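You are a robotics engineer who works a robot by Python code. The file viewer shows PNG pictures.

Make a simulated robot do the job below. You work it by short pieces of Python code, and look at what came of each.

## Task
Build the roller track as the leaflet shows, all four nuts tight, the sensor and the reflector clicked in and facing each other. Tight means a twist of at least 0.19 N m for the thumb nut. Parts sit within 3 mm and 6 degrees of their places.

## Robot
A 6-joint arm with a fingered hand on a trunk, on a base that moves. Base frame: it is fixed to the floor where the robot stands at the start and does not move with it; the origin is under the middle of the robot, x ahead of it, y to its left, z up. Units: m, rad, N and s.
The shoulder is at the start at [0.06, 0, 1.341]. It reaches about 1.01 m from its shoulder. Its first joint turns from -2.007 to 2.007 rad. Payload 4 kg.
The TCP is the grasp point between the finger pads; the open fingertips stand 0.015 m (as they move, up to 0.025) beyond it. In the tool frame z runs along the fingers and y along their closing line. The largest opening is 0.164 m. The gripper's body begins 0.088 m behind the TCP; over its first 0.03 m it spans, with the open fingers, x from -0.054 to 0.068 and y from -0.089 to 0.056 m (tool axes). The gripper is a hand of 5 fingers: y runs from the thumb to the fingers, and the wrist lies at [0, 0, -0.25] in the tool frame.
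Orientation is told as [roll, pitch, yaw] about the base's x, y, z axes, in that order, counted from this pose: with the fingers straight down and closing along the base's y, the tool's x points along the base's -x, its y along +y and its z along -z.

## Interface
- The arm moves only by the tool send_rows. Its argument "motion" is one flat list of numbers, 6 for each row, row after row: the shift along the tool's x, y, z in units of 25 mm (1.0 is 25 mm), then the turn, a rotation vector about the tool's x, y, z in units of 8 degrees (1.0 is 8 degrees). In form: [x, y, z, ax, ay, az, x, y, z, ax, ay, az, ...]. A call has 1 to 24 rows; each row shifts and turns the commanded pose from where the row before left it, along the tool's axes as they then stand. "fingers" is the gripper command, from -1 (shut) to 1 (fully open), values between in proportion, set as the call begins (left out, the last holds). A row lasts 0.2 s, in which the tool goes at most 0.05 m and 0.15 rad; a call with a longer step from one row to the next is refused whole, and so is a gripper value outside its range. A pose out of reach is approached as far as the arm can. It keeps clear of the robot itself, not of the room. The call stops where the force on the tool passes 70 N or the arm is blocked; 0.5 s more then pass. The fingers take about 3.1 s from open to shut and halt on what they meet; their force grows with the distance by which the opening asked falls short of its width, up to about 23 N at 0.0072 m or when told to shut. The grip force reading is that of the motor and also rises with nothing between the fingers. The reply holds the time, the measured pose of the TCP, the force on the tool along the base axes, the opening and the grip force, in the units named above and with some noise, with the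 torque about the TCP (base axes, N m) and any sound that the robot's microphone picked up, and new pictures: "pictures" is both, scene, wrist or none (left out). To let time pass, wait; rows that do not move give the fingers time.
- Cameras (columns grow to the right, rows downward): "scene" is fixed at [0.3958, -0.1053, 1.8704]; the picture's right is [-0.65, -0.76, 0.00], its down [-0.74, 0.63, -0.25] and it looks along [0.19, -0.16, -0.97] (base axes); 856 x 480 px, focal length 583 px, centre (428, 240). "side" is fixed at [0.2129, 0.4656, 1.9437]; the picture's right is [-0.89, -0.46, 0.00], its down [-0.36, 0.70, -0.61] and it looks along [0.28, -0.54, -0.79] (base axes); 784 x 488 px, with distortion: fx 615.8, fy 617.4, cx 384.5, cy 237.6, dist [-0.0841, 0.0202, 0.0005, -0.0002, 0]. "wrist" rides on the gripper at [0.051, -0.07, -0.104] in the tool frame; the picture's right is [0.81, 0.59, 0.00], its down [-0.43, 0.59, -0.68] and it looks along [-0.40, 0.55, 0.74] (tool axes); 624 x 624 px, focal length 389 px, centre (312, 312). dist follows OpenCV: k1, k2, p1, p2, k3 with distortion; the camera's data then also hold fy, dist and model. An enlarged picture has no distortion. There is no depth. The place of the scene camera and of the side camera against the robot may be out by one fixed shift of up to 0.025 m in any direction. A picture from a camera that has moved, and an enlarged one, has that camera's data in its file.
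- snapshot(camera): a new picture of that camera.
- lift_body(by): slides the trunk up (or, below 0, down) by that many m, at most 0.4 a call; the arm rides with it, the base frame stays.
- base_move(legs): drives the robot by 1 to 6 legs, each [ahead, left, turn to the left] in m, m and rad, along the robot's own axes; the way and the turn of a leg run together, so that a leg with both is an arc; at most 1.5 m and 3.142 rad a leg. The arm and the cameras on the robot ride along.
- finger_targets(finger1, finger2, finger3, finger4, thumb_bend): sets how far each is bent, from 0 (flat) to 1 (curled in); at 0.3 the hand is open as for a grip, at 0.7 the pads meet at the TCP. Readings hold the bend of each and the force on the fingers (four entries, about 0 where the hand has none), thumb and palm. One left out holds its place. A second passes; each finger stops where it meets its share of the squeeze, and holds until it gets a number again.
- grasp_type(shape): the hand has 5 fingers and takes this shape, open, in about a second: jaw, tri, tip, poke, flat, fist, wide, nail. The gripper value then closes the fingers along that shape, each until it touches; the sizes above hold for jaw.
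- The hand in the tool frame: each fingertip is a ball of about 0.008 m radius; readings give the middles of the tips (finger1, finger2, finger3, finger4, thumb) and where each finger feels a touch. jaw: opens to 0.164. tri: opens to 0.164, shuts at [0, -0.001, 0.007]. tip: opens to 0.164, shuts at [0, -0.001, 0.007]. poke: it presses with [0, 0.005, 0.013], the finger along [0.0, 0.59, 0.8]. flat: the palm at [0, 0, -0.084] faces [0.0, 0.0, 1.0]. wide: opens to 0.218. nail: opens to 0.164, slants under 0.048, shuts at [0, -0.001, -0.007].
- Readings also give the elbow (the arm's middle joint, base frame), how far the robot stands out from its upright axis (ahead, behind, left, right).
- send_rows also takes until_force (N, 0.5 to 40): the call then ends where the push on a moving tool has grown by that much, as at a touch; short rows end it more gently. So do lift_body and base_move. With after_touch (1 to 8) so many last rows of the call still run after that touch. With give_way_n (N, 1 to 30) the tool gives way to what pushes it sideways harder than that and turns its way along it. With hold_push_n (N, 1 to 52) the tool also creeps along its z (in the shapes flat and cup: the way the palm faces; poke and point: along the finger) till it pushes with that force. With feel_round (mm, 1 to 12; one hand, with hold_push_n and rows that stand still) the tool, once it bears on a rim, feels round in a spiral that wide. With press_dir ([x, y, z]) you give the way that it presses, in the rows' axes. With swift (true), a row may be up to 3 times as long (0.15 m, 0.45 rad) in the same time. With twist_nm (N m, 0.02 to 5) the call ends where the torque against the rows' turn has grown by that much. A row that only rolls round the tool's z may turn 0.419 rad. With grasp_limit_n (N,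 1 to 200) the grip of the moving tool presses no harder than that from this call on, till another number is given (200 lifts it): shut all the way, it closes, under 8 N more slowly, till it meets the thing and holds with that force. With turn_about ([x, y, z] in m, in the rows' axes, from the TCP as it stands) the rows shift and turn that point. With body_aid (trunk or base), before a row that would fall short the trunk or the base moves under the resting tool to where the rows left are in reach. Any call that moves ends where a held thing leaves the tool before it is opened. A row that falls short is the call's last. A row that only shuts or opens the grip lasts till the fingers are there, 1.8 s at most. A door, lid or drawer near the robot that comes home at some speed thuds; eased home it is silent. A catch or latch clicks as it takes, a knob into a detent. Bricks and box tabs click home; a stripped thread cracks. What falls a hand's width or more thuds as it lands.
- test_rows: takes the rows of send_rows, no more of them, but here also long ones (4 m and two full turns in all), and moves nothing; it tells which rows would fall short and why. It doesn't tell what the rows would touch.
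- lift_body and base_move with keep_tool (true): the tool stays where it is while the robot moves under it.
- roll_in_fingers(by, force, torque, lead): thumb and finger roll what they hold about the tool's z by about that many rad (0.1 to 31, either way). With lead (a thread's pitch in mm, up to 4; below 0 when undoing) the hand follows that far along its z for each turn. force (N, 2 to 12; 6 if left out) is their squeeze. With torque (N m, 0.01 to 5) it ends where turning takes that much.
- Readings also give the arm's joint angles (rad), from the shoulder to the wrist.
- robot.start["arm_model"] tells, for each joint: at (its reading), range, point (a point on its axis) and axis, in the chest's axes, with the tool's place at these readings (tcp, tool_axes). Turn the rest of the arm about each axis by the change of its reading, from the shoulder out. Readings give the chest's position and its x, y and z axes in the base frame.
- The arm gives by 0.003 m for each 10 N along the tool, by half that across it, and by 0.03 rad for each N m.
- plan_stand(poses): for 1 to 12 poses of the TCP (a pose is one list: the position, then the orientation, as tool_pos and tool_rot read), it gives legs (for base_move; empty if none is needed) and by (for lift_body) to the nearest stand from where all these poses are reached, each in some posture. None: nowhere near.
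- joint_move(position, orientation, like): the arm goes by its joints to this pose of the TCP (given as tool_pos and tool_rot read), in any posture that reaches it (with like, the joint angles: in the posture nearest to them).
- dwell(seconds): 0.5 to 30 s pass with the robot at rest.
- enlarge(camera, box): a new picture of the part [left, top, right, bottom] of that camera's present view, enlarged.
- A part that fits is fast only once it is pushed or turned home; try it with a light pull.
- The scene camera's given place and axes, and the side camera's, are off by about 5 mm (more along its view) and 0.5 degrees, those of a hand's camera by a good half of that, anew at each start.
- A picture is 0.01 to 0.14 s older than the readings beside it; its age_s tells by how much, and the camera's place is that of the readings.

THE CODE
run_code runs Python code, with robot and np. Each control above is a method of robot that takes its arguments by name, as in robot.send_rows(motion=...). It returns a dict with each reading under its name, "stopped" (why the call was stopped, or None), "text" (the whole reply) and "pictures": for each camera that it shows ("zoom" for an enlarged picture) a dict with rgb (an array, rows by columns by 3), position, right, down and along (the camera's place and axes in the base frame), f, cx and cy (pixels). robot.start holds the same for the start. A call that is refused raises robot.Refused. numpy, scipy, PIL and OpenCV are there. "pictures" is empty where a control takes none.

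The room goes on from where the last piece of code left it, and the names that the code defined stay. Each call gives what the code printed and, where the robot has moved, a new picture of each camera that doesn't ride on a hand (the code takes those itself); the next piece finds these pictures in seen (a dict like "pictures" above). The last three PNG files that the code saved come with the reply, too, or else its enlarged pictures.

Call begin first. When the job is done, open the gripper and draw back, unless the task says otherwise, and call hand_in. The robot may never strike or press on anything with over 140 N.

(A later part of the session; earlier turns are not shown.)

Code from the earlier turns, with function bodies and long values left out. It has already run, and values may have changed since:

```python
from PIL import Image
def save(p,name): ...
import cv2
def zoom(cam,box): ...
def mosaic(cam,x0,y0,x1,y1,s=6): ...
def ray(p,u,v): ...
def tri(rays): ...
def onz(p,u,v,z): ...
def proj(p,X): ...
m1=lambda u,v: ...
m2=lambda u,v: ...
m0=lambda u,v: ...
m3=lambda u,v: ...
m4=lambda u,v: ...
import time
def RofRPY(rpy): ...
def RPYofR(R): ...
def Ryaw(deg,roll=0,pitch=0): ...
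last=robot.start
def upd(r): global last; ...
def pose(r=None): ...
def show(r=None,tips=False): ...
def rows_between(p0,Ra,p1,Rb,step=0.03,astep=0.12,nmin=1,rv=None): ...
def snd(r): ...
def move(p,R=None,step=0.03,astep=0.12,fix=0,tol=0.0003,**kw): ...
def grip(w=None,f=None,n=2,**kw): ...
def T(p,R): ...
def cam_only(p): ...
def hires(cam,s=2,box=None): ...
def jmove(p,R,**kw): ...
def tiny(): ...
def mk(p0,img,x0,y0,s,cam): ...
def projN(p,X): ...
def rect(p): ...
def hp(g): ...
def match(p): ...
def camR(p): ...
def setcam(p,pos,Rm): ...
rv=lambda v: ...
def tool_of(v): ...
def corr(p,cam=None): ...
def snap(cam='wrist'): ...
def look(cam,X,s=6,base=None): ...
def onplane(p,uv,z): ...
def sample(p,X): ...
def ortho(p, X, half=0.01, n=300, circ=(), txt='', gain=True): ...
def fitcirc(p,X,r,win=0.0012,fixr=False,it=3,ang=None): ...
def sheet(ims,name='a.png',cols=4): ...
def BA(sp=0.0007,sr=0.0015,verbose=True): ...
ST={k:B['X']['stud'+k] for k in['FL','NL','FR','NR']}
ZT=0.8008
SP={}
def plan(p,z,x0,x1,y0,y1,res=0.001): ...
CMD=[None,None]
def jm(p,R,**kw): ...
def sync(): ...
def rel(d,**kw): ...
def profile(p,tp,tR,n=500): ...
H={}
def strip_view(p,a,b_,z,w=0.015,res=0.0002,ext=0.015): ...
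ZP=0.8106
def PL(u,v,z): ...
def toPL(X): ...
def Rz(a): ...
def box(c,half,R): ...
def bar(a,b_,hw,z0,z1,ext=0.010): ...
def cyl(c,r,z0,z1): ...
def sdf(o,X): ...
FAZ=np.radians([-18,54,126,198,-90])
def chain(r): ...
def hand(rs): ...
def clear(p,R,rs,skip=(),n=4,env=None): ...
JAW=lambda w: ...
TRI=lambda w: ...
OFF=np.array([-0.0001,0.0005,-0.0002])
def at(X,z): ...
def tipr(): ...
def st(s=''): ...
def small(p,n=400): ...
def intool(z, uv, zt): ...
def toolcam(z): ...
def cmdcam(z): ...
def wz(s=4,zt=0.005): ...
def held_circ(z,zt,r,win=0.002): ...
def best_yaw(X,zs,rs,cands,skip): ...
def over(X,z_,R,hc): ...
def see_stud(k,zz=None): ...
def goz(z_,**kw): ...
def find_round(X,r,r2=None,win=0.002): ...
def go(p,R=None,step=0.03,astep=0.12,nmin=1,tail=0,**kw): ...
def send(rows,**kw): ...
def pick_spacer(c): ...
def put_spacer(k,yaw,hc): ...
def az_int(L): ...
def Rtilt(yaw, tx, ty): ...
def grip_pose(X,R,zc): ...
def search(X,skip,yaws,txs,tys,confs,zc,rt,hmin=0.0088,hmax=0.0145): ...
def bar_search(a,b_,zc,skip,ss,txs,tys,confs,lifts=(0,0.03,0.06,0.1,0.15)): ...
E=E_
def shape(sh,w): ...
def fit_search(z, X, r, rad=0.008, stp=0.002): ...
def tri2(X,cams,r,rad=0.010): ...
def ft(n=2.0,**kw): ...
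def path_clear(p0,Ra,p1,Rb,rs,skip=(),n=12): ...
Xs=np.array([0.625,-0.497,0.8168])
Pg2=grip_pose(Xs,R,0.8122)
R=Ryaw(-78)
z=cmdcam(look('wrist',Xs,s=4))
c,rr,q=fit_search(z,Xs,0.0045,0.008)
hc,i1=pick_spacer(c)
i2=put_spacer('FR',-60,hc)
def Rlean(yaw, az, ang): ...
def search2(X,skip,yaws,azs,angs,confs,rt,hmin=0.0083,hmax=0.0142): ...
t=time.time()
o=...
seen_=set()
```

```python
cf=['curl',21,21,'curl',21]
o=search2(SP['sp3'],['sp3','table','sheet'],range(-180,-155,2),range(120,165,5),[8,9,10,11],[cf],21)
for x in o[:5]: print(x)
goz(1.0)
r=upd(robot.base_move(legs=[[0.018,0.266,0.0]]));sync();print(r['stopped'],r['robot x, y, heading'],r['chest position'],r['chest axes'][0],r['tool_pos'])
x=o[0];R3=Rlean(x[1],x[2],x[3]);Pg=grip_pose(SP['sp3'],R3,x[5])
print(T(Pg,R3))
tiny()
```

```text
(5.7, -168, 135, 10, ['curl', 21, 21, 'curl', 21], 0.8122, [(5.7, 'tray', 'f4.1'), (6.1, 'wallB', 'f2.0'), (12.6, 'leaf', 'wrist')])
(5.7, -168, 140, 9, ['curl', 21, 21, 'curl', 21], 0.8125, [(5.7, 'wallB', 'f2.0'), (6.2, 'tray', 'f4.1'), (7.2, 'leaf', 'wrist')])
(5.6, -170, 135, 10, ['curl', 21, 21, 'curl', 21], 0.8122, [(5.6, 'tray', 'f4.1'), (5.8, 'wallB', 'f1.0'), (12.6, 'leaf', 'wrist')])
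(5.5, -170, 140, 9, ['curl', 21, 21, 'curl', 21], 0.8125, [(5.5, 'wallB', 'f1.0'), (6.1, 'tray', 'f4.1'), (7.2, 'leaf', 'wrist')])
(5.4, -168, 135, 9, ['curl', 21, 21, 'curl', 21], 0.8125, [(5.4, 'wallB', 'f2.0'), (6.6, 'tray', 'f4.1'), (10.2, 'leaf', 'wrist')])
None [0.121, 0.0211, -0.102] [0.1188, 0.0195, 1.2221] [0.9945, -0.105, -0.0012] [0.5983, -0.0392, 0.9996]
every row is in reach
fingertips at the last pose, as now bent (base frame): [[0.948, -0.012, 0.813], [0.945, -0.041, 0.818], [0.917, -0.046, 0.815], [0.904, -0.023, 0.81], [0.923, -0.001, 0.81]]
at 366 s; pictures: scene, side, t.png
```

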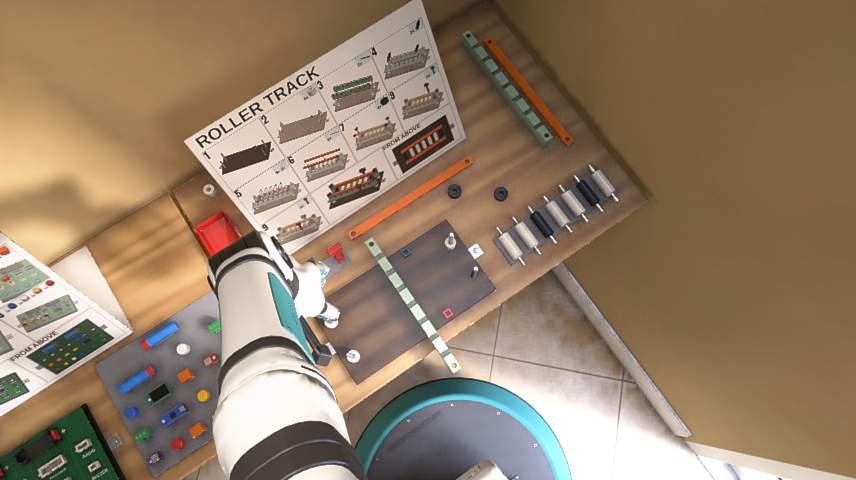

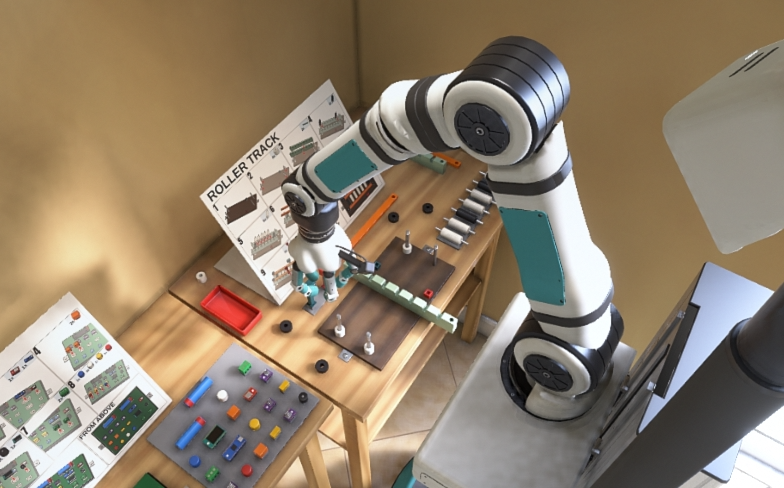

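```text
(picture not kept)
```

```python
go([0.66,0.06,0.98],Ryaw(-90));grip(w=0.09)
print(clear([0.82,0.06,0.93],Ryaw(-90),JAW(0.09)))
go([0.80,0.06,0.94],Ryaw(-90));jm([0.82,0.06,0.93],Ryaw(-90));upd(robot.dwell(seconds=0.5));st()
W3=cmdcam(corr(hires('wrist',2)))
print(fit_search(W3,SP['sp3'],0.0045),SP['sp3'])
im=W3['rgb'].copy()
def drawbox(im,p,o,col=(0,255,0)):
    import itertools
    C=np.array([o[1]+o[3]@(o[2]*s) for s in itertools.product((-1,1),repeat=3)]);U=projN(p,C)
    for i in range(8):
        for b in(1,2,4):
            if i&b==0: cv2.line(im,tuple(U[i].astype(int)),tuple(U[i|b].astype(int)),col,1)
drawbox(im,W3,E['tray']);drawbox(im,W3,E['sheet'])
pw=E['wallB'][1]+np.outer([0.55,0.85],[0.1105,0.9939,0])+[0,0,ZT];U=projN(W3,pw).astype(int);cv2.line(im,tuple(U[0]),tuple(U[1]),(0,255,255),1)
Image.fromarray(im[100:1000,150:1150]).save('a.png')
```

```text
[(42.6, 'leaf', 'f4.0'), (85.6, 'other', 'f5.2'), (90.5, 'tray', 'f3.2'), (95.1, 'wallB', 'f3.0')]
 pos [0.821  0.0606 0.9293] F [0.06, 0.22, 0.2] w 0.0897 g 0.0 ff [0.0, 0.1, 0.0, 0.0, 0.0, 0.1] tips [52.7 52.2 53.1 53.5 51.8] [6.4 6.1 6.  6.  6.1]
(array([ 0.9255, -0.0229,  0.8168]), np.float64(0.004422889737895465), np.float64(0.9444444444444444)) [ 0.9265 -0.0248  0.8168]
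at 372 s; pictures: scene, side, a.png
```

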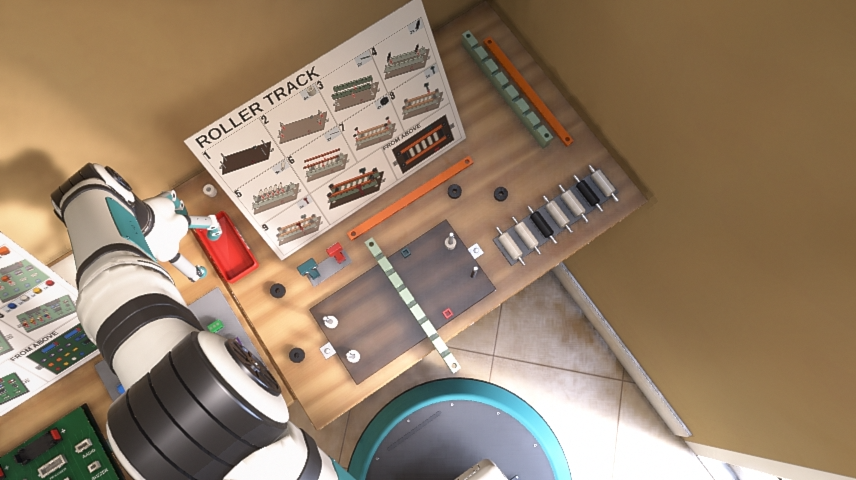

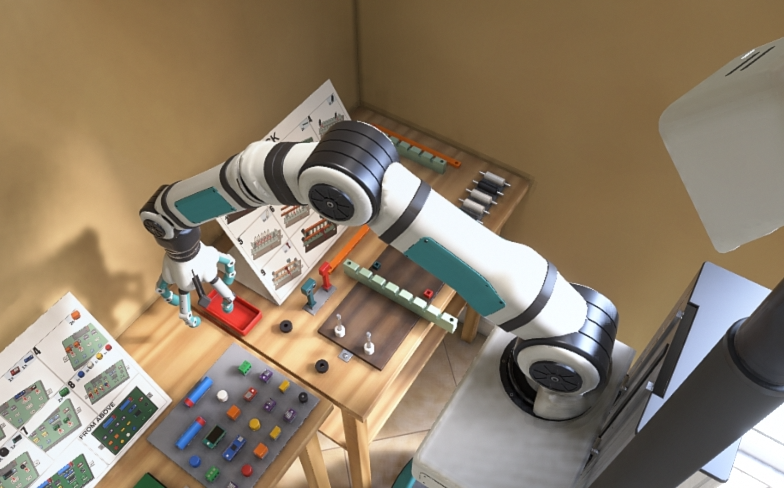

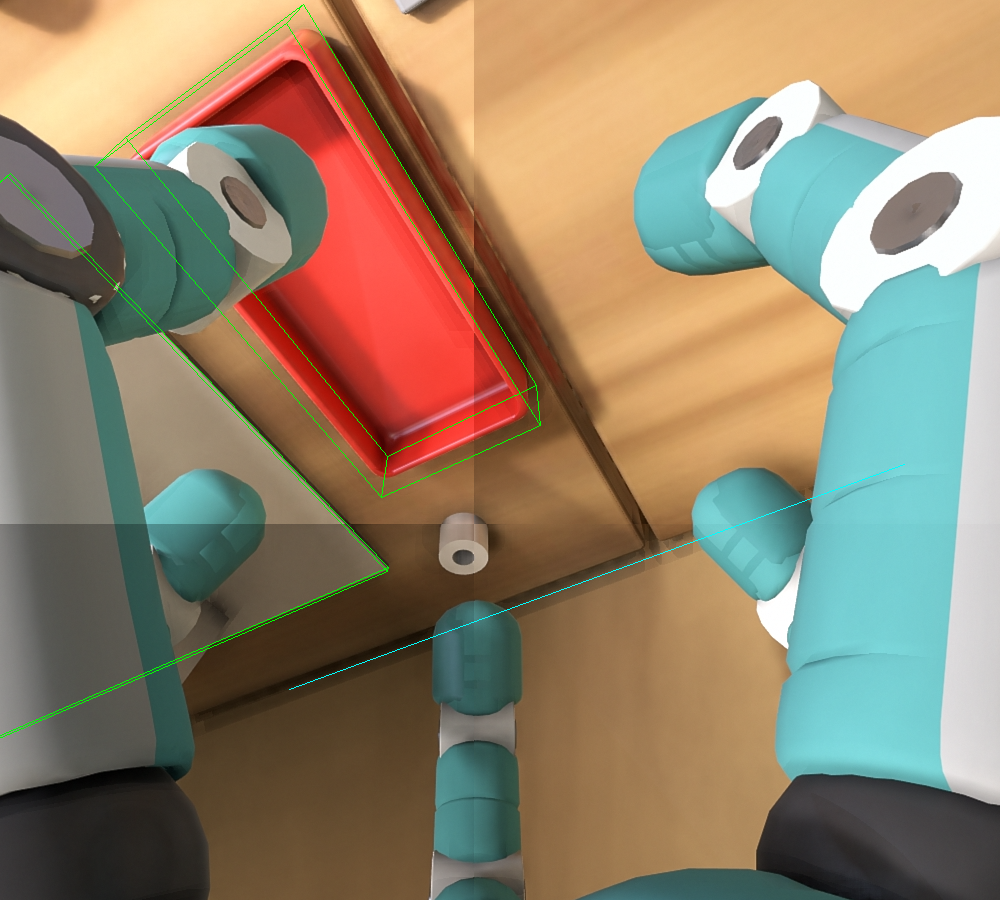

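```python
ft(n=2.5,finger1=0.8,finger4=0.8);ft(n=1.5,finger2=0.635,finger3=0.635,thumb_bend=0.635);st()
R3=Rlean(-168,137,10.3);Pg=grip_pose(SP['sp3'],R3,0.8122)
way=[np.array([0.85,0.05,0.92]),np.array([0.905,0.015,0.875]),Pg+[-0.003,0.008,0.035],Pg+[0,0,0.02],Pg]
p0,Ra=CMD
for p in way:
    print(path_clear(p0,Ra,p,R3,cf,skip=['sp3','table','sheet']));p0,Ra=p,R3
go(way[0]-OFF,R3,astep=0.1);print(last['joint angles']);r=go(way[1]-OFF,step=0.012,until_force=3,tail=3);st()
ims=[small(snap()),small(look('side',CMD[0]+[0,0,0.1],s=2.5)),small(look('scene',CMD[0]+[0,0,0.1],s=2.5))]
z=cmdcam(look('wrist',SP['sp3']));c,rr,q=fit_search(z,SP['sp3'],0.0045,0.005);print((c-SP['sp3'])*1e3,rr,q);ims.append(ortho(z,SP['sp3'],0.02,400,[(c,rr)]))
sheet(ims)
```

```text
pos [0.821  0.0606 0.9293] F [-0.08, 0.05, -0.13] w 0.0091 g 0.0 ff [0.0, 0.0, 0.0, 0.0, 0.0, 0.0] tips [ 3.8 22.3 21.9  8.3 22.2] [-1.3  6.3  6.6  1.5  7.3]
[(48.2, 'leaf', 'f3.0'), (83.3, 'tray', 'f5.2')]
[(31.3, 'wallB', 'f2.0'), (36.3, 'tray', 'f5.2')]
[(10.3, 'wallB', 'f2.0'), (24.7, 'leaf', 'wrist')]
[(6.4, 'wallB', 'f2.0'), (14.5, 'leaf', 'wrist')]
[(5.3, 'tray', 'f4.1'), (6.4, 'wallB', 'f2.0')]
[-0.209, 0.937, 0.0, 1.333, -0.197, 0.759, 1.607]
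 pos [0.9049 0.0128 0.8738] F [0.14, 0.1, -0.08] w 0.0091 g 0.0 ff [0.1, 0.0, 0.0, 0.0, 0.1, 0.0] tips [ 3.8 22.3 21.9  8.3 22.2] [-1.3  6.3  6.6  1.5  7.3]
[-2.2885 -1.2942  0.    ] 0.004692922784019244 0.43333333333333335
at 386 s; pictures: scene, side, a.png
```

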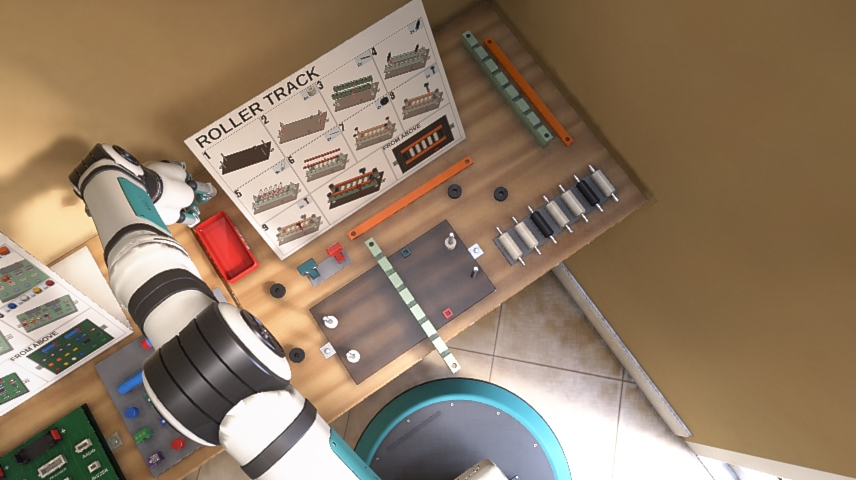

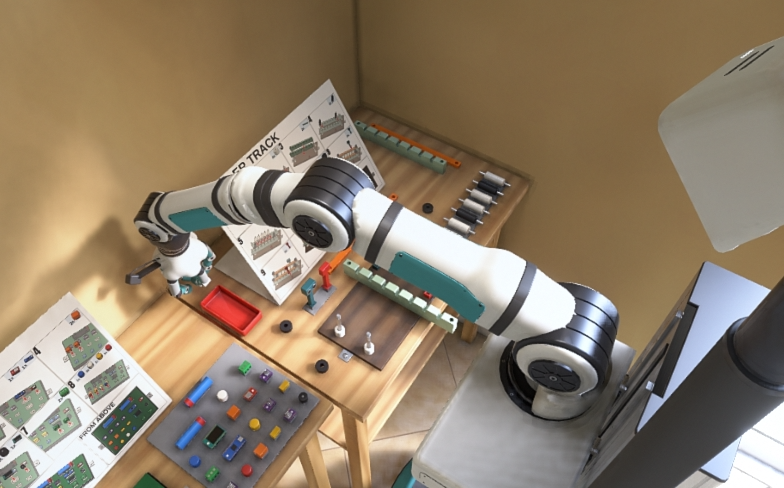

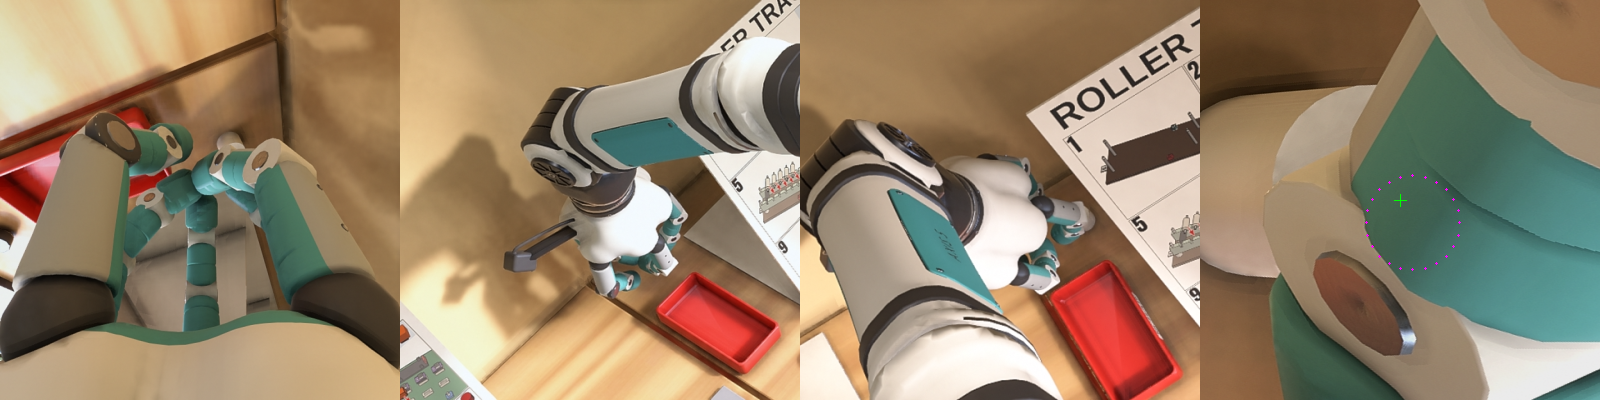

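```python
ft(n=2.5,finger1=1,finger4=1);st();print(last['bend'],last['fingertips']);tiny()
```

```text
pos [0.9049 0.0129 0.8737] F [0.08, -0.14, -0.03] w 0.0093 g 0.1 ff [0.0, 0.1, 0.0, 0.0, 0.0, 0.0] tips [ 3.8 22.3 21.9  7.5 22.2] [-1.3  6.3  6.6  0.1  7.3]
[0.74, 0.63, 0.63, 0.72, 0.64] [[0.0038, 0.0003, -0.0013], [0.0133, 0.0179, 0.0063], [-0.0126, 0.0179, 0.0066], [-0.0074, -0.0009, 0.0001], [0.0008, -0.0222, 0.0073]]
at 389 s; pictures: scene, side, t.png
```

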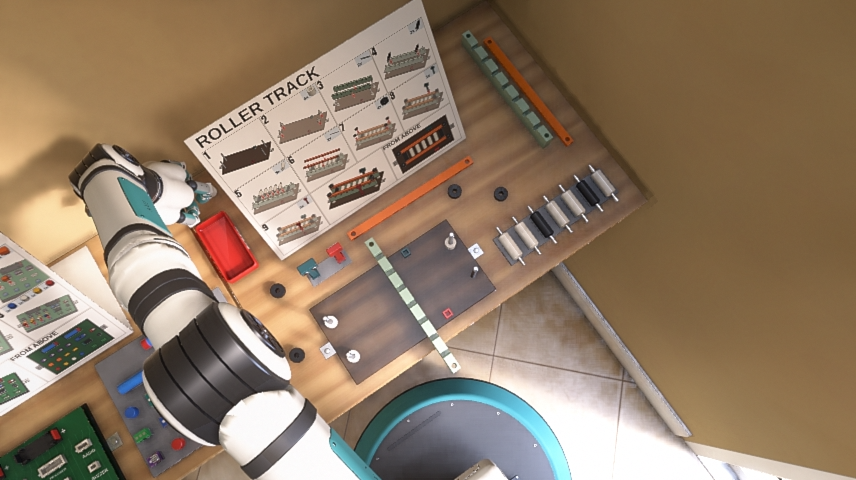

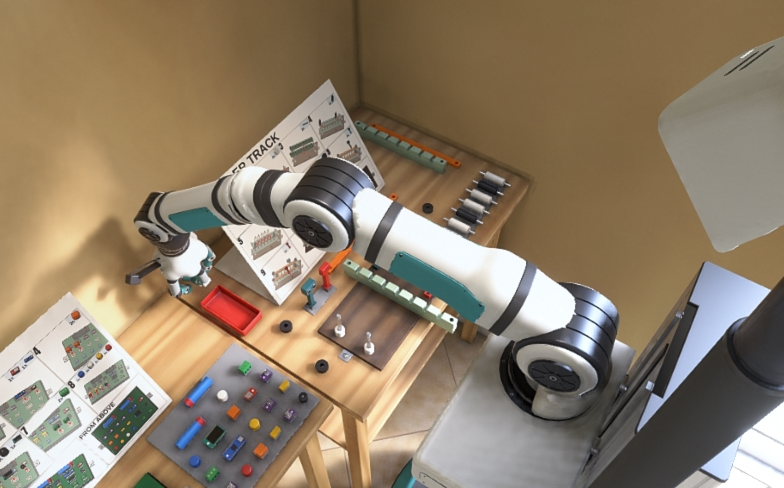

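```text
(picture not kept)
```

```python
go(way[0]-OFF,step=0.015)
ft(n=1.5,finger1=0.55,finger4=0.55);st()
ft(n=3,finger1=1);st();print(last['bend'],last['fingertips'])
ft(n=3,finger4=1);st();print(last['bend'],last['fingertips'])
sheet([small(snap()),small(look('side',CMD[0]+[0,0,0.05],s=4)),small(look('scene',CMD[0]+[0,0,0.05],s=4))])
```

```text
pos [0.8507 0.0474 0.9212] F [-0.3, 0.14, -0.02] w 0.0228 g 0.1 ff [0.0, 0.0, 0.0, 0.1, 0.0, 0.0] tips [38.3 22.3 21.9 38.2 22.2] [6.8 6.3 6.6 6.3 7.3]
 pos [0.8507 0.0474 0.9212] F [-0.12, -0.07, -0.06] w 0.0462 g 0.0 ff [0.0, 0.1, 0.1, 0.0, 0.0, 0.1] tips [19.8 22.3 21.9 38.2 22.2] [-43.9   6.3   6.6   6.3   7.3]
[0.98, 0.63, 0.63, 0.55, 0.64] [[-0.0186, 0.0067, -0.0439], [0.0133, 0.0179, 0.0063], [-0.0126, 0.0179, 0.0066], [-0.0363, -0.0119, 0.0063], [0.0008, -0.0222, 0.0073]]
 pos [0.8507 0.0474 0.9212] F [0.05, 0.14, -0.07] w 0.0514 g 0.1 ff [0.0, 0.1, 0.0, 0.0, 0.0, 0.0] tips [21.9 22.3 21.9 12.9 22.2] [-50.7   6.3   6.6 -23.9   7.3]
[1.0, 0.63, 0.63, 0.88, 0.64] [[-0.0208, 0.0069, -0.0507], [0.0133, 0.0179, 0.0063], [-0.0126, 0.0179, 0.0066], [0.0123, 0.004, -0.0239], [0.0008, -0.0222, 0.0073]]
at 402 s; pictures: scene, side, a.png
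```

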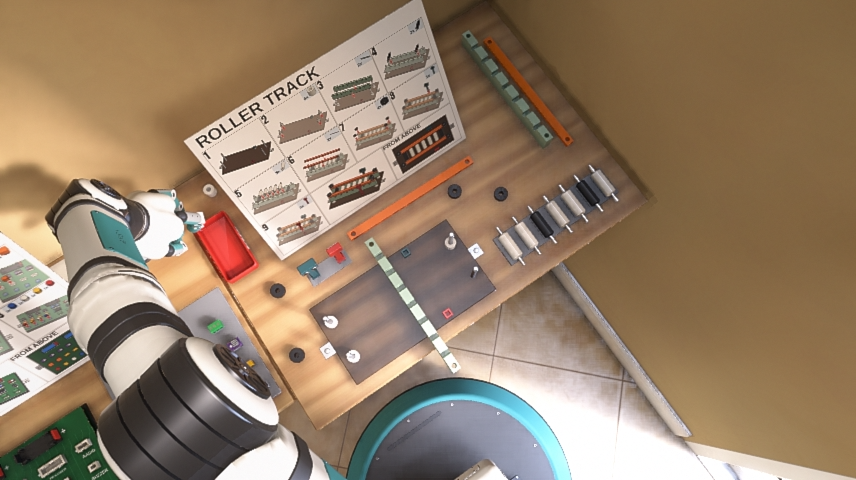

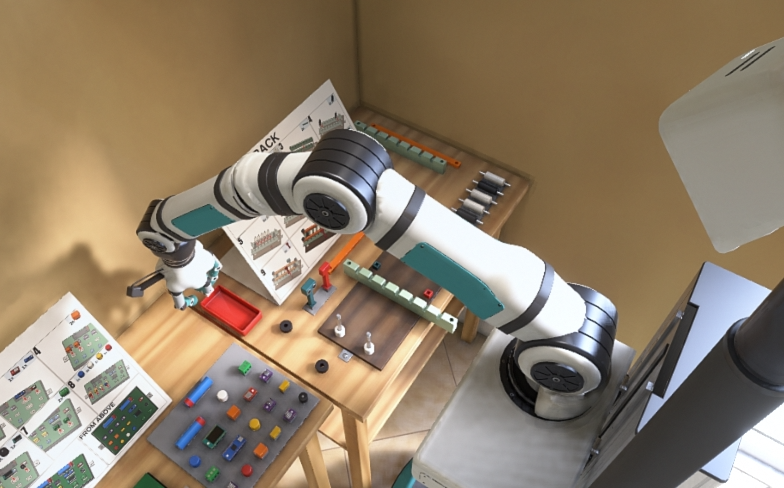

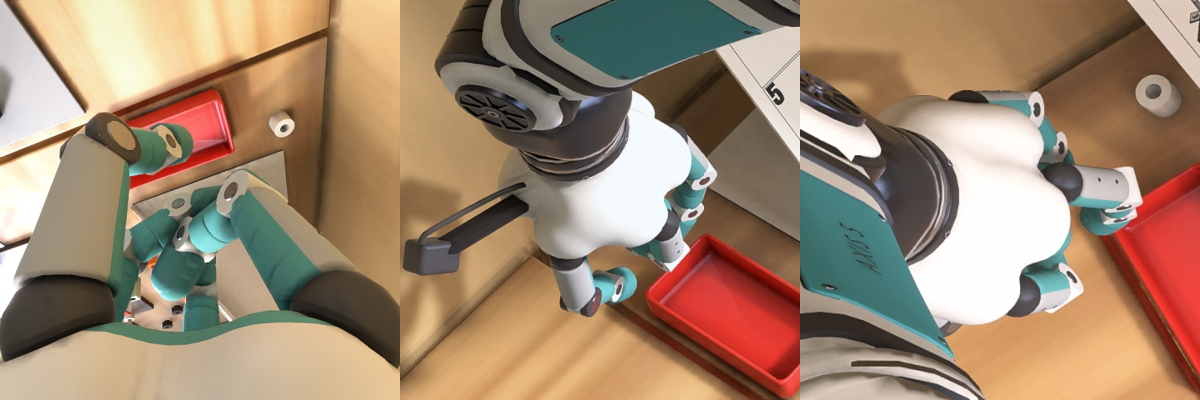

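```python
go(way[1]-OFF,step=0.012,until_force=3);r=go(way[2]-OFF,step=0.008,until_force=3,tail=3);st();print(CMD[0])
z=cmdcam(look('wrist',SP['sp3']));c,rr,q=fit_search(z,SP['sp3'],0.0045,0.005);print((c-SP['sp3'])*1e3,rr,q,z['raw']['position'],z['position'])
sheet([ortho(z,SP['sp3'],0.02,400,[(c,rr)]),small(snap()),small(look('side',CMD[0]+[0,0,0.15],s=2.5)),small(look('scene',CMD[0]+[0,0,0.15],s=2.5))])
```

```text
pos [ 0.9228 -0.0178  0.8534] F [0.25, 0.02, 0.1] w 0.0522 g 0.0 ff [0.0, 0.0, 0.0, 0.1, 0.0, 0.0] tips [21.9 22.3 21.9 12.5 22.2] [-50.7   6.3   6.6 -24.7   7.3]
[ 0.9227 -0.0165  0.8538]
[2.2138 2.4348 0.    ] 0.004549926115589484 0.9888888888888889 [0.9444 0.0744 0.9507] [0.9441 0.0763 0.9537]
at 408 s; pictures: scene, side, a.png
```

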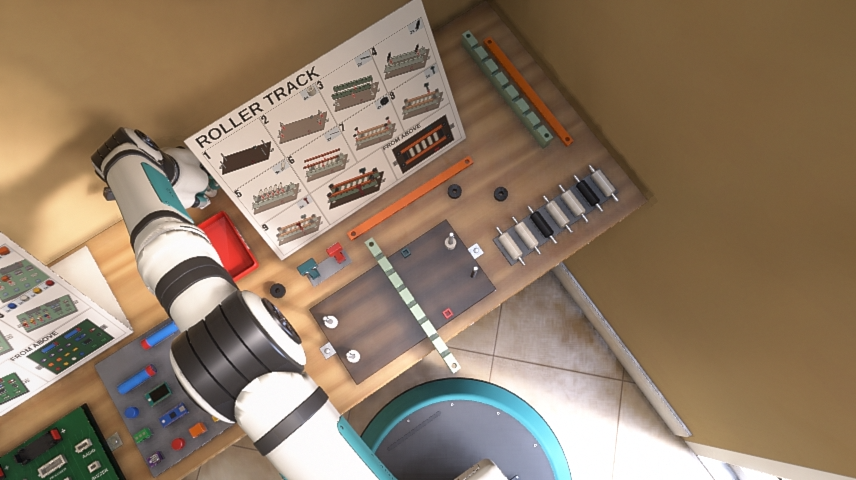

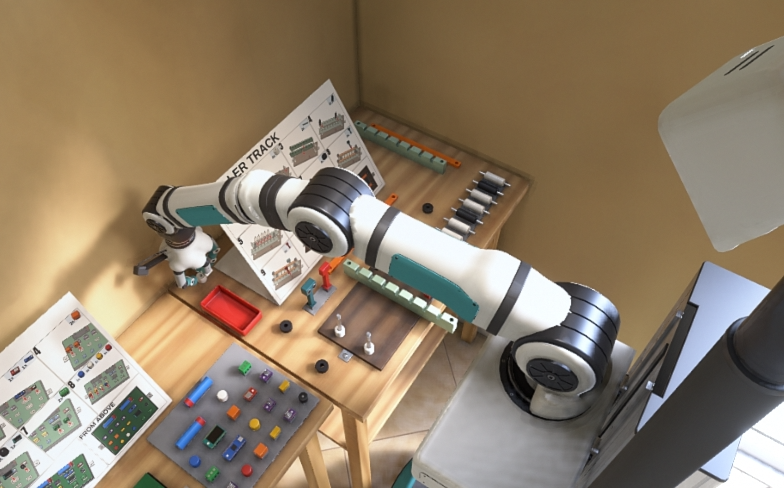

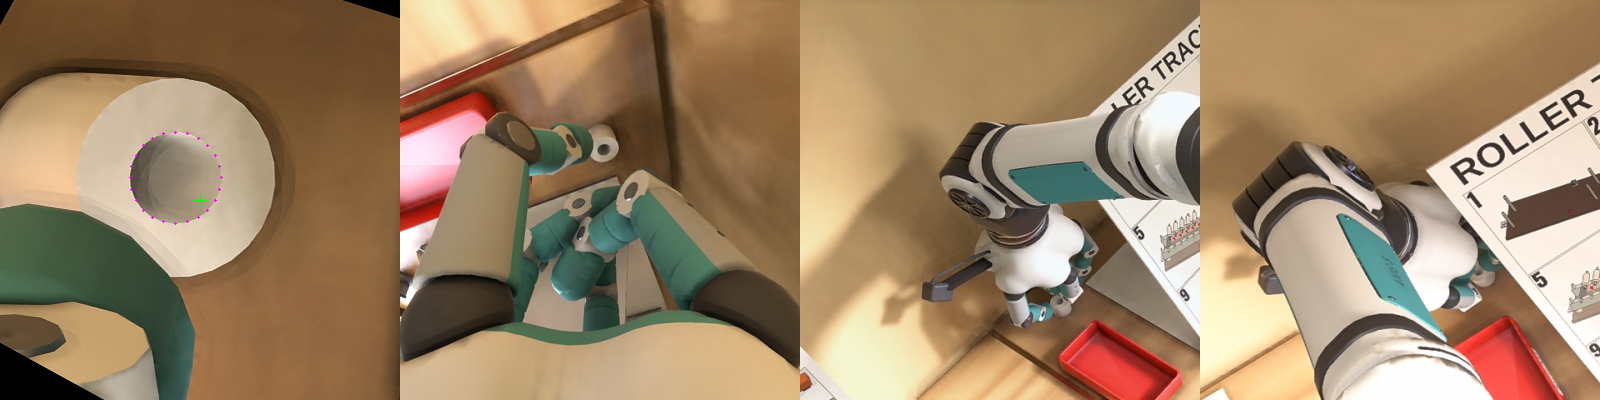

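```python
dd=np.array([0.0018,0.002,0])
go(way[3]-OFF+dd,step=0.005,until_force=2.5);r=go(way[4]-OFF+dd,step=0.003,until_force=2.5,tail=3);st('down')
z=cmdcam(look('wrist',SP['sp3'],s=4));c,rr,q=fit_search(z,SP['sp3']+dd,0.0045,0.004);print((c-SP['sp3']-dd)*1e3,rr,q)
sheet([small(z),small(look('side',CMD[0]+[0,0,0.03],s=6))])
```

```text
down pos [ 0.9274 -0.0226  0.8173] F [-0.01, 0.09, 1.0] w 0.0505 g 0.5 ff [0.0, 0.0, 0.0, 0.0, 1.0, 0.0] tips [21.9 22.3 21.9 12.5 21.9] [-50.7   6.3   6.6 -24.7   6.2]
[0.1909 0.5474 0.    ] 0.00453559674674877 0.9
at 411 s; pictures: scene, side, a.png
```

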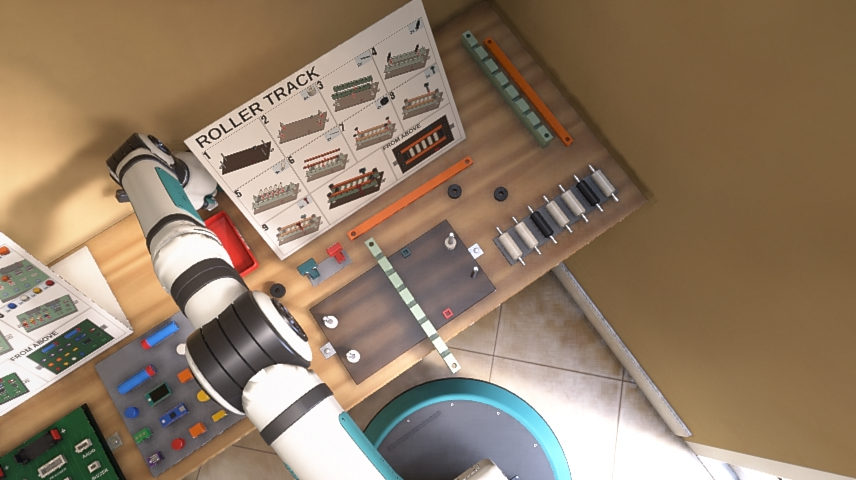

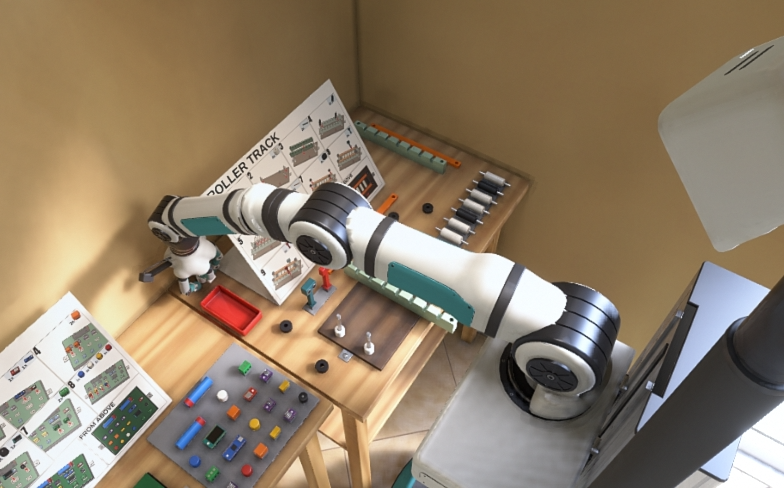

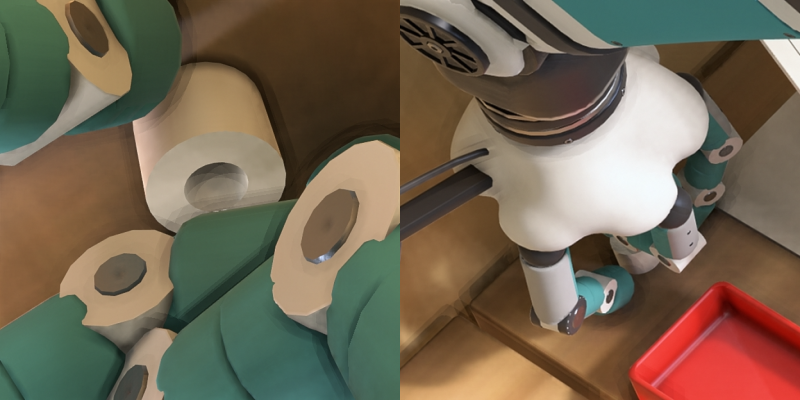

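```python
rel([0,0,0.0005]);ft(n=1,finger2=0.68,finger3=0.68,thumb_bend=0.68);st('grip')
ims=[small(wz())]
go(way[3]-OFF+dd*0.5,step=0.004,until_force=4,tail=2);st('lift');ims.append(small(wz()))
ims.append(small(look('side',CMD[0]+[0,0,0.03],s=6)));sheet(ims)
```

```text
grip pos [ 0.9271 -0.0234  0.8191] F [0.08, -0.83, 2.52] w 0.051 g 3.1 ff [0.0, 1.4, 1.4, 0.0, 2.9, 0.0] tips [21.9 16.3 16.4 12.5 16.7] [-50.7   8.2   8.1 -24.7   7.4]
lift pos [ 0.9257 -0.024   0.8372] F [0.09, 0.41, 0.04] w 0.0498 g 7.9 ff [0.1, 4.6, 2.9, 0.0, 7.7, 0.0] tips [21.9 15.1 16.8 12.5 14.2] [-50.7   8.4   9.5 -24.7   7.6]
at 417 s; pictures: scene, side, a.png
```

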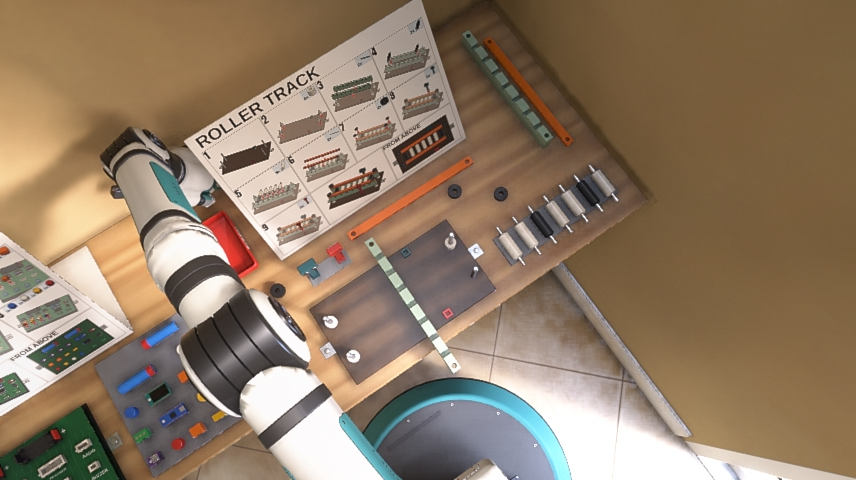

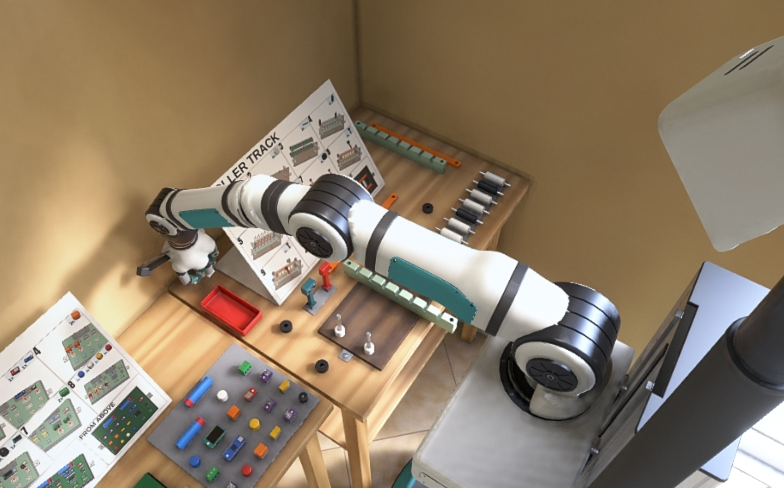

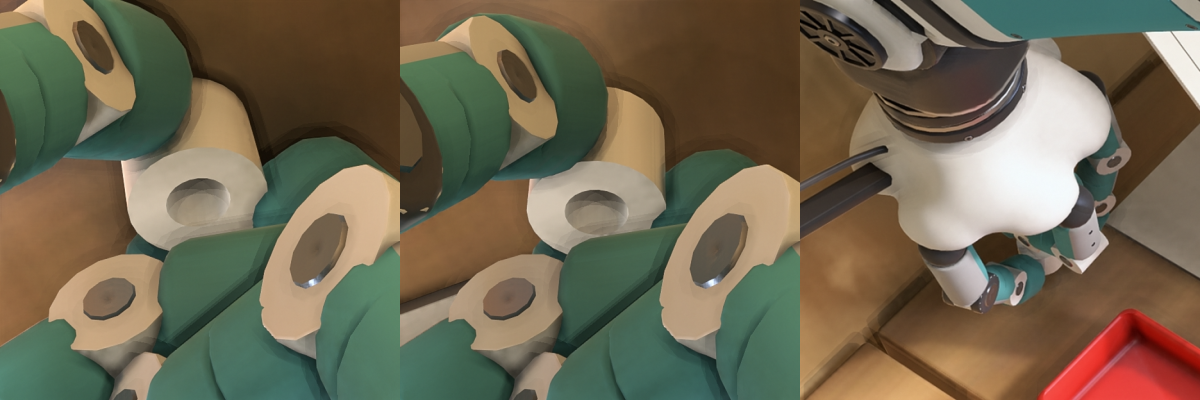

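```python
go(way[2]-OFF,step=0.006,until_force=4);go(way[1]-OFF,step=0.01,until_force=4);go(way[0]-OFF,step=0.015);st()
del E['sp3']
Xs=np.array([0.638,0.026,0.8168]);R=Rlean(-168,137,7);Pg2=grip_pose(Xs,R,0.8122)
print(clear(Pg2,R,['curl',25,25,'curl',25],skip=['table']))
go([0.72,0.05,0.92],R,step=0.02);go(Pg2+[0,0,0.06]-OFF,step=0.02)
go(Pg2+[0,0,0.010]-OFF,step=0.012,until_force=3);r=rel([0,0,-0.013],step=0.0015,until_force=2,tail=2);st('set')
ims=[small(wz())]
ft(n=1,finger2=0.615,finger3=0.615,thumb_bend=0.615);st();ims.append(small(wz()))
rel([0,0,0.03],step=0.01);go([0.62,0.04,0.96],Ryaw(-96));ft(n=2,finger4=0.55);ft(n=2,finger1=0.55)
shape('jaw',0.032);st()
R=Ryaw(-96);go(at(Xs,0.92),R);jm(at(Xs,0.89),R);upd(robot.dwell(seconds=0.5))
z=cmdcam(look('wrist',Xs,s=4));c,rr,q=fit_search(z,Xs,0.0045,0.008);print(c,rr,q)
sheet(ims+[ortho(z,Xs,0.02,400,[(c,0.0045),(c,0.01)])])
```

```text
pos [0.85   0.0497 0.9202] F [-0.1, -0.6, 0.4] w 0.0498 g 8.0 ff [0.0, 4.6, 2.9, 0.1, 7.7, 0.1] tips [21.9 15.1 16.8 12.5 13.3] [-50.7   8.4   9.5 -24.7   7.9]
[(8.5, 'other', 'f5.1'), (12.7, 'n1', 'f2.2'), (14.9, 'n2', 'f4.1'), (17.9, 'plate', 'f3.2')]
STOP: stopped in row 9: the force on the tool changed by as much as was asked; th
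set pos [0.6377 0.025  0.8207] F [-0.2, -0.1, 0.0] w 0.0494 g 8.3 ff [0.1, 4.5, 3.2, 0.1, 8.0, 0.0] tips [21.9 15.1 16.8 12.5 13.3] [-50.7   8.4   9.5 -24.7   7.9]
 pos [0.6365 0.0257 0.8208] F [-0.16, 0.04, 0.33] w 0.0536 g 0.0 ff [0.1, 0.1, 0.1, 0.0, 0.0, 0.1] tips [21.9 26.  26.9 12.5 27.5] [-50.7   6.6   6.6 -24.7   6.3]
 pos [0.6205 0.0399 0.9581] F [-0.02, 0.26, 0.07] w 0.0321 g 0.0 ff [0.1, 0.1, 0.0, 0.0, 0.0, 0.0] tips [22.7 23.8 23.2 22.9 24.3] [5.5 5.6 5.4 6.  7.3]
[0.6368 0.0249 0.8168] 0.004473994167860028 0.8222222222222222
at 449 s; pictures: scene, side, a.png
```

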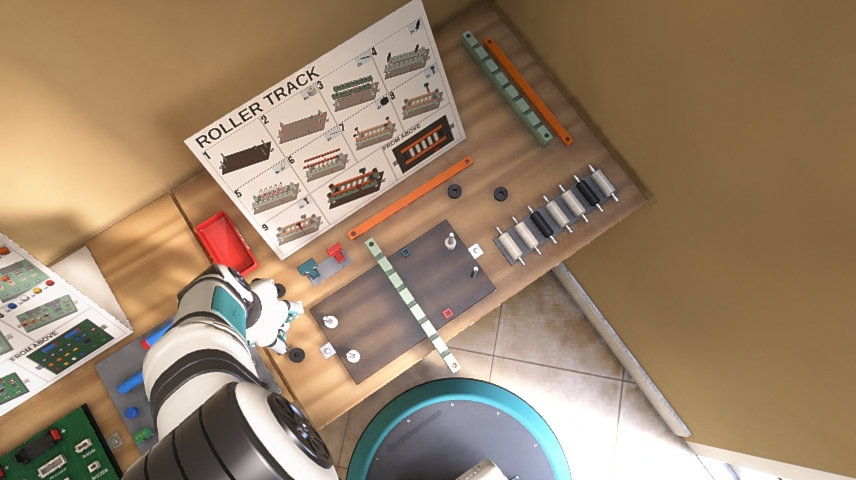

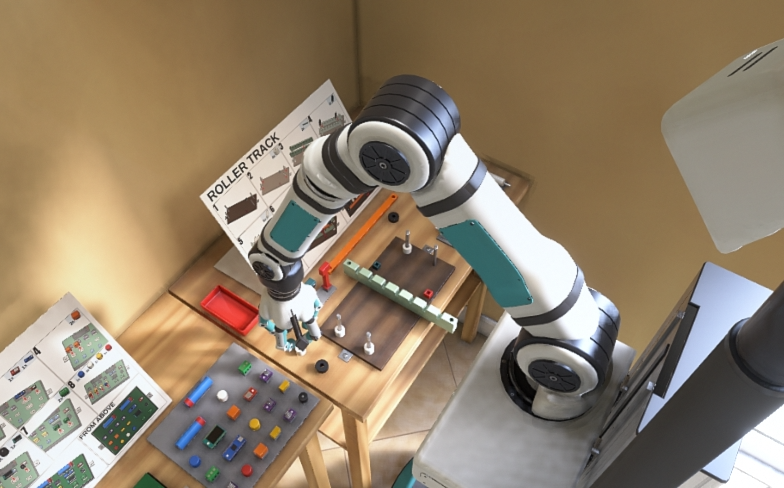

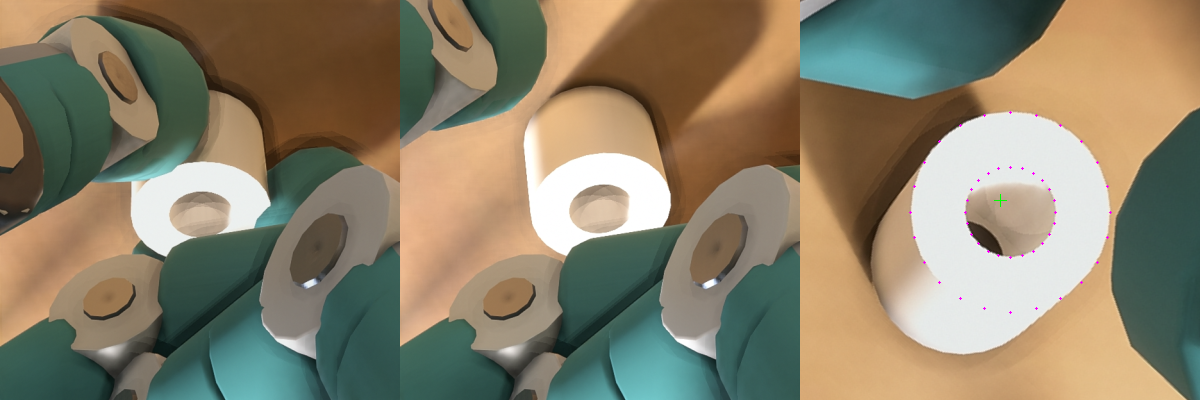

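```python
hc,i1=pick_spacer(c);goz(0.98)
r=upd(robot.base_move(legs=[[-0.025,-0.266,0.0]]));sync();print(r['stopped'],r['robot x, y, heading'],r['chest position'],r['chest axes'][0],r['tool_pos'])
i2=put_spacer('NR',-96,hc);sheet(i1+i2,cols=5)
E['sp3']=cyl(ST['NR'],0.010,ZP,ZP+0.016)
```

```text
down pos [0.6359 0.0233 0.8174] F [0.32, -0.26, -0.33] w 0.032 g 0.0 ff [0.0, 0.1, 0.0, 0.0, 0.0, 0.0] tips [23.1 23.8 23.2 23.7 24.3] [5.4 5.6 5.4 6.  7.3]
before grip [1.3775 0.0927 2.    ] 4.528000708160392 0.7333333333333333
held pos [0.6363 0.0247 0.8427] F [-0.37, 0.31, -0.09] w 0.0152 g 11.8 ff [10.9, 10.5, 11.1, 8.1, 12.1, 0.0] tips [16.  16.3 14.1 14.2 13.5] [6.5 5.9 5.7 6.1 6.5]
held [ 1.7224 -0.0638  2.    ] 4.574373202551196 0.7888888888888889
None [0.0654, -0.2442, -0.109] [0.0651, -0.2434, 1.2216] [0.9943, -0.1066, -0.0013] [0.5821, -0.2393, 0.9776]
stud NR by cmd [0.5219 0.3419 0.    ] by reading [ 0.0529 -1.0337  0.0811] q 0.76
enter pos [ 0.4847 -0.2936  0.8862] F [-1.5, 0.82, 0.55] w 0.0163 g 11.7 ff [12.2, 11.7, 11.3, 8.2, 15.1, 0.1] tips [16.  16.3 14.5 14.  14.4] [6.5 5.9 5.3 6.5 5.3]
STOP: stopped in row 7: the force on the tool changed by as much as was asked; th
seat pos [ 0.4835 -0.2926  0.8261] F [-1.0, 0.7, -0.5] w 0.0164 g 12.2 ff [12.3, 12.7, 11.5, 8.3, 14.8, 0.1] tips [16.  16.3 13.8 14.  14.6] [6.5 5.9 6.2 6.5 6.2]
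at 475 s; pictures: scene, side, a.png
```

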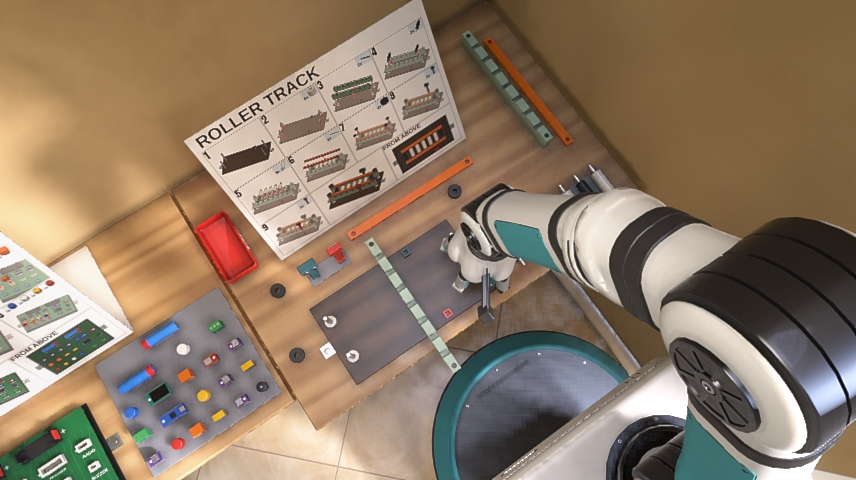

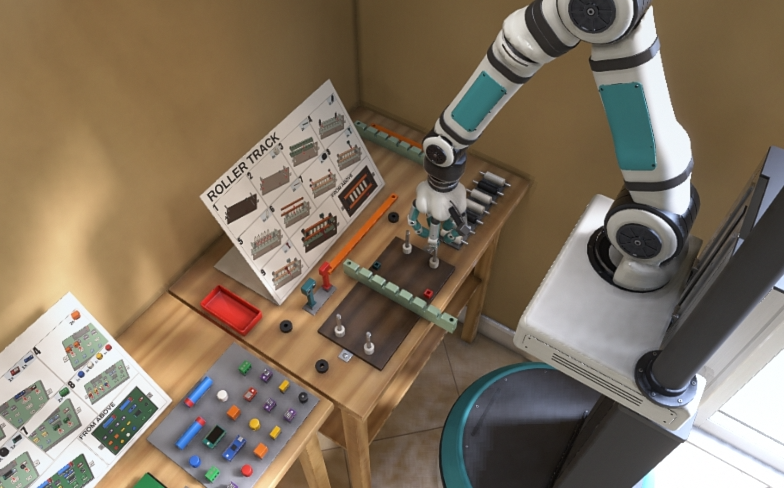

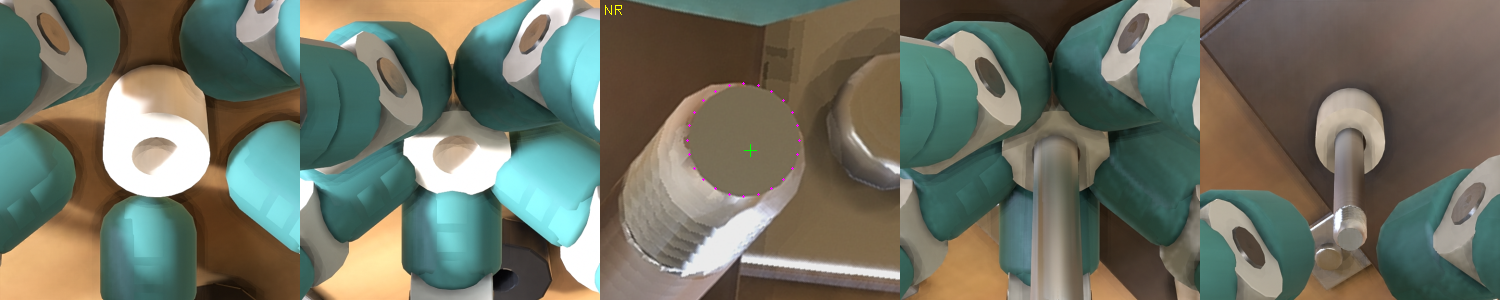

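```python
goz(0.97);go([0.52,-0.2,0.97],Ryaw(-50));shape('tri',0.034)
cA=(H['rA_f']+H['rA_n'])/2;d=H['rA_f']-H['rA_n'];azA=np.degrees(np.arctan2(d[1],d[0]));R=Ryaw(azA)
print(cA,azA,clear(at(cA,0.833),R,TRI(0.034),skip=['railA']))
go(at(cA,0.95),R);jm(at(cA,0.90)+R[:,1]*0.0005,R);upd(robot.dwell(seconds=0.5));st()
w=cmdcam(look('wrist',cA,s=1.5))
Image.fromarray(strip_view(w,H['rA_n'],H['rA_f'],0.8459,w=0.02,res=0.0002)).save('b.png')
```

```text
[ 0.5129 -0.1733  0.846 ] -6.147274321932896 [(7.1, 'plate', 'f2.2'), (16.9, 'table', 'f2.2'), (19.5, 'sockT', 'f4.2'), (32.5, 'sockR', 'f5.2')]
 pos [ 0.5126 -0.1726  0.9009] F [0.1, -0.01, 0.16] w 0.0339 g 0.0 ff [0.0, 0.0, 0.0, 0.0, 0.1, 0.1] tips [116.5  26.   26.2 117.9  25.8] [ -9.    7.3   7.4 -10.7   7.3]
at 485 s; pictures: scene, side, b.png
```

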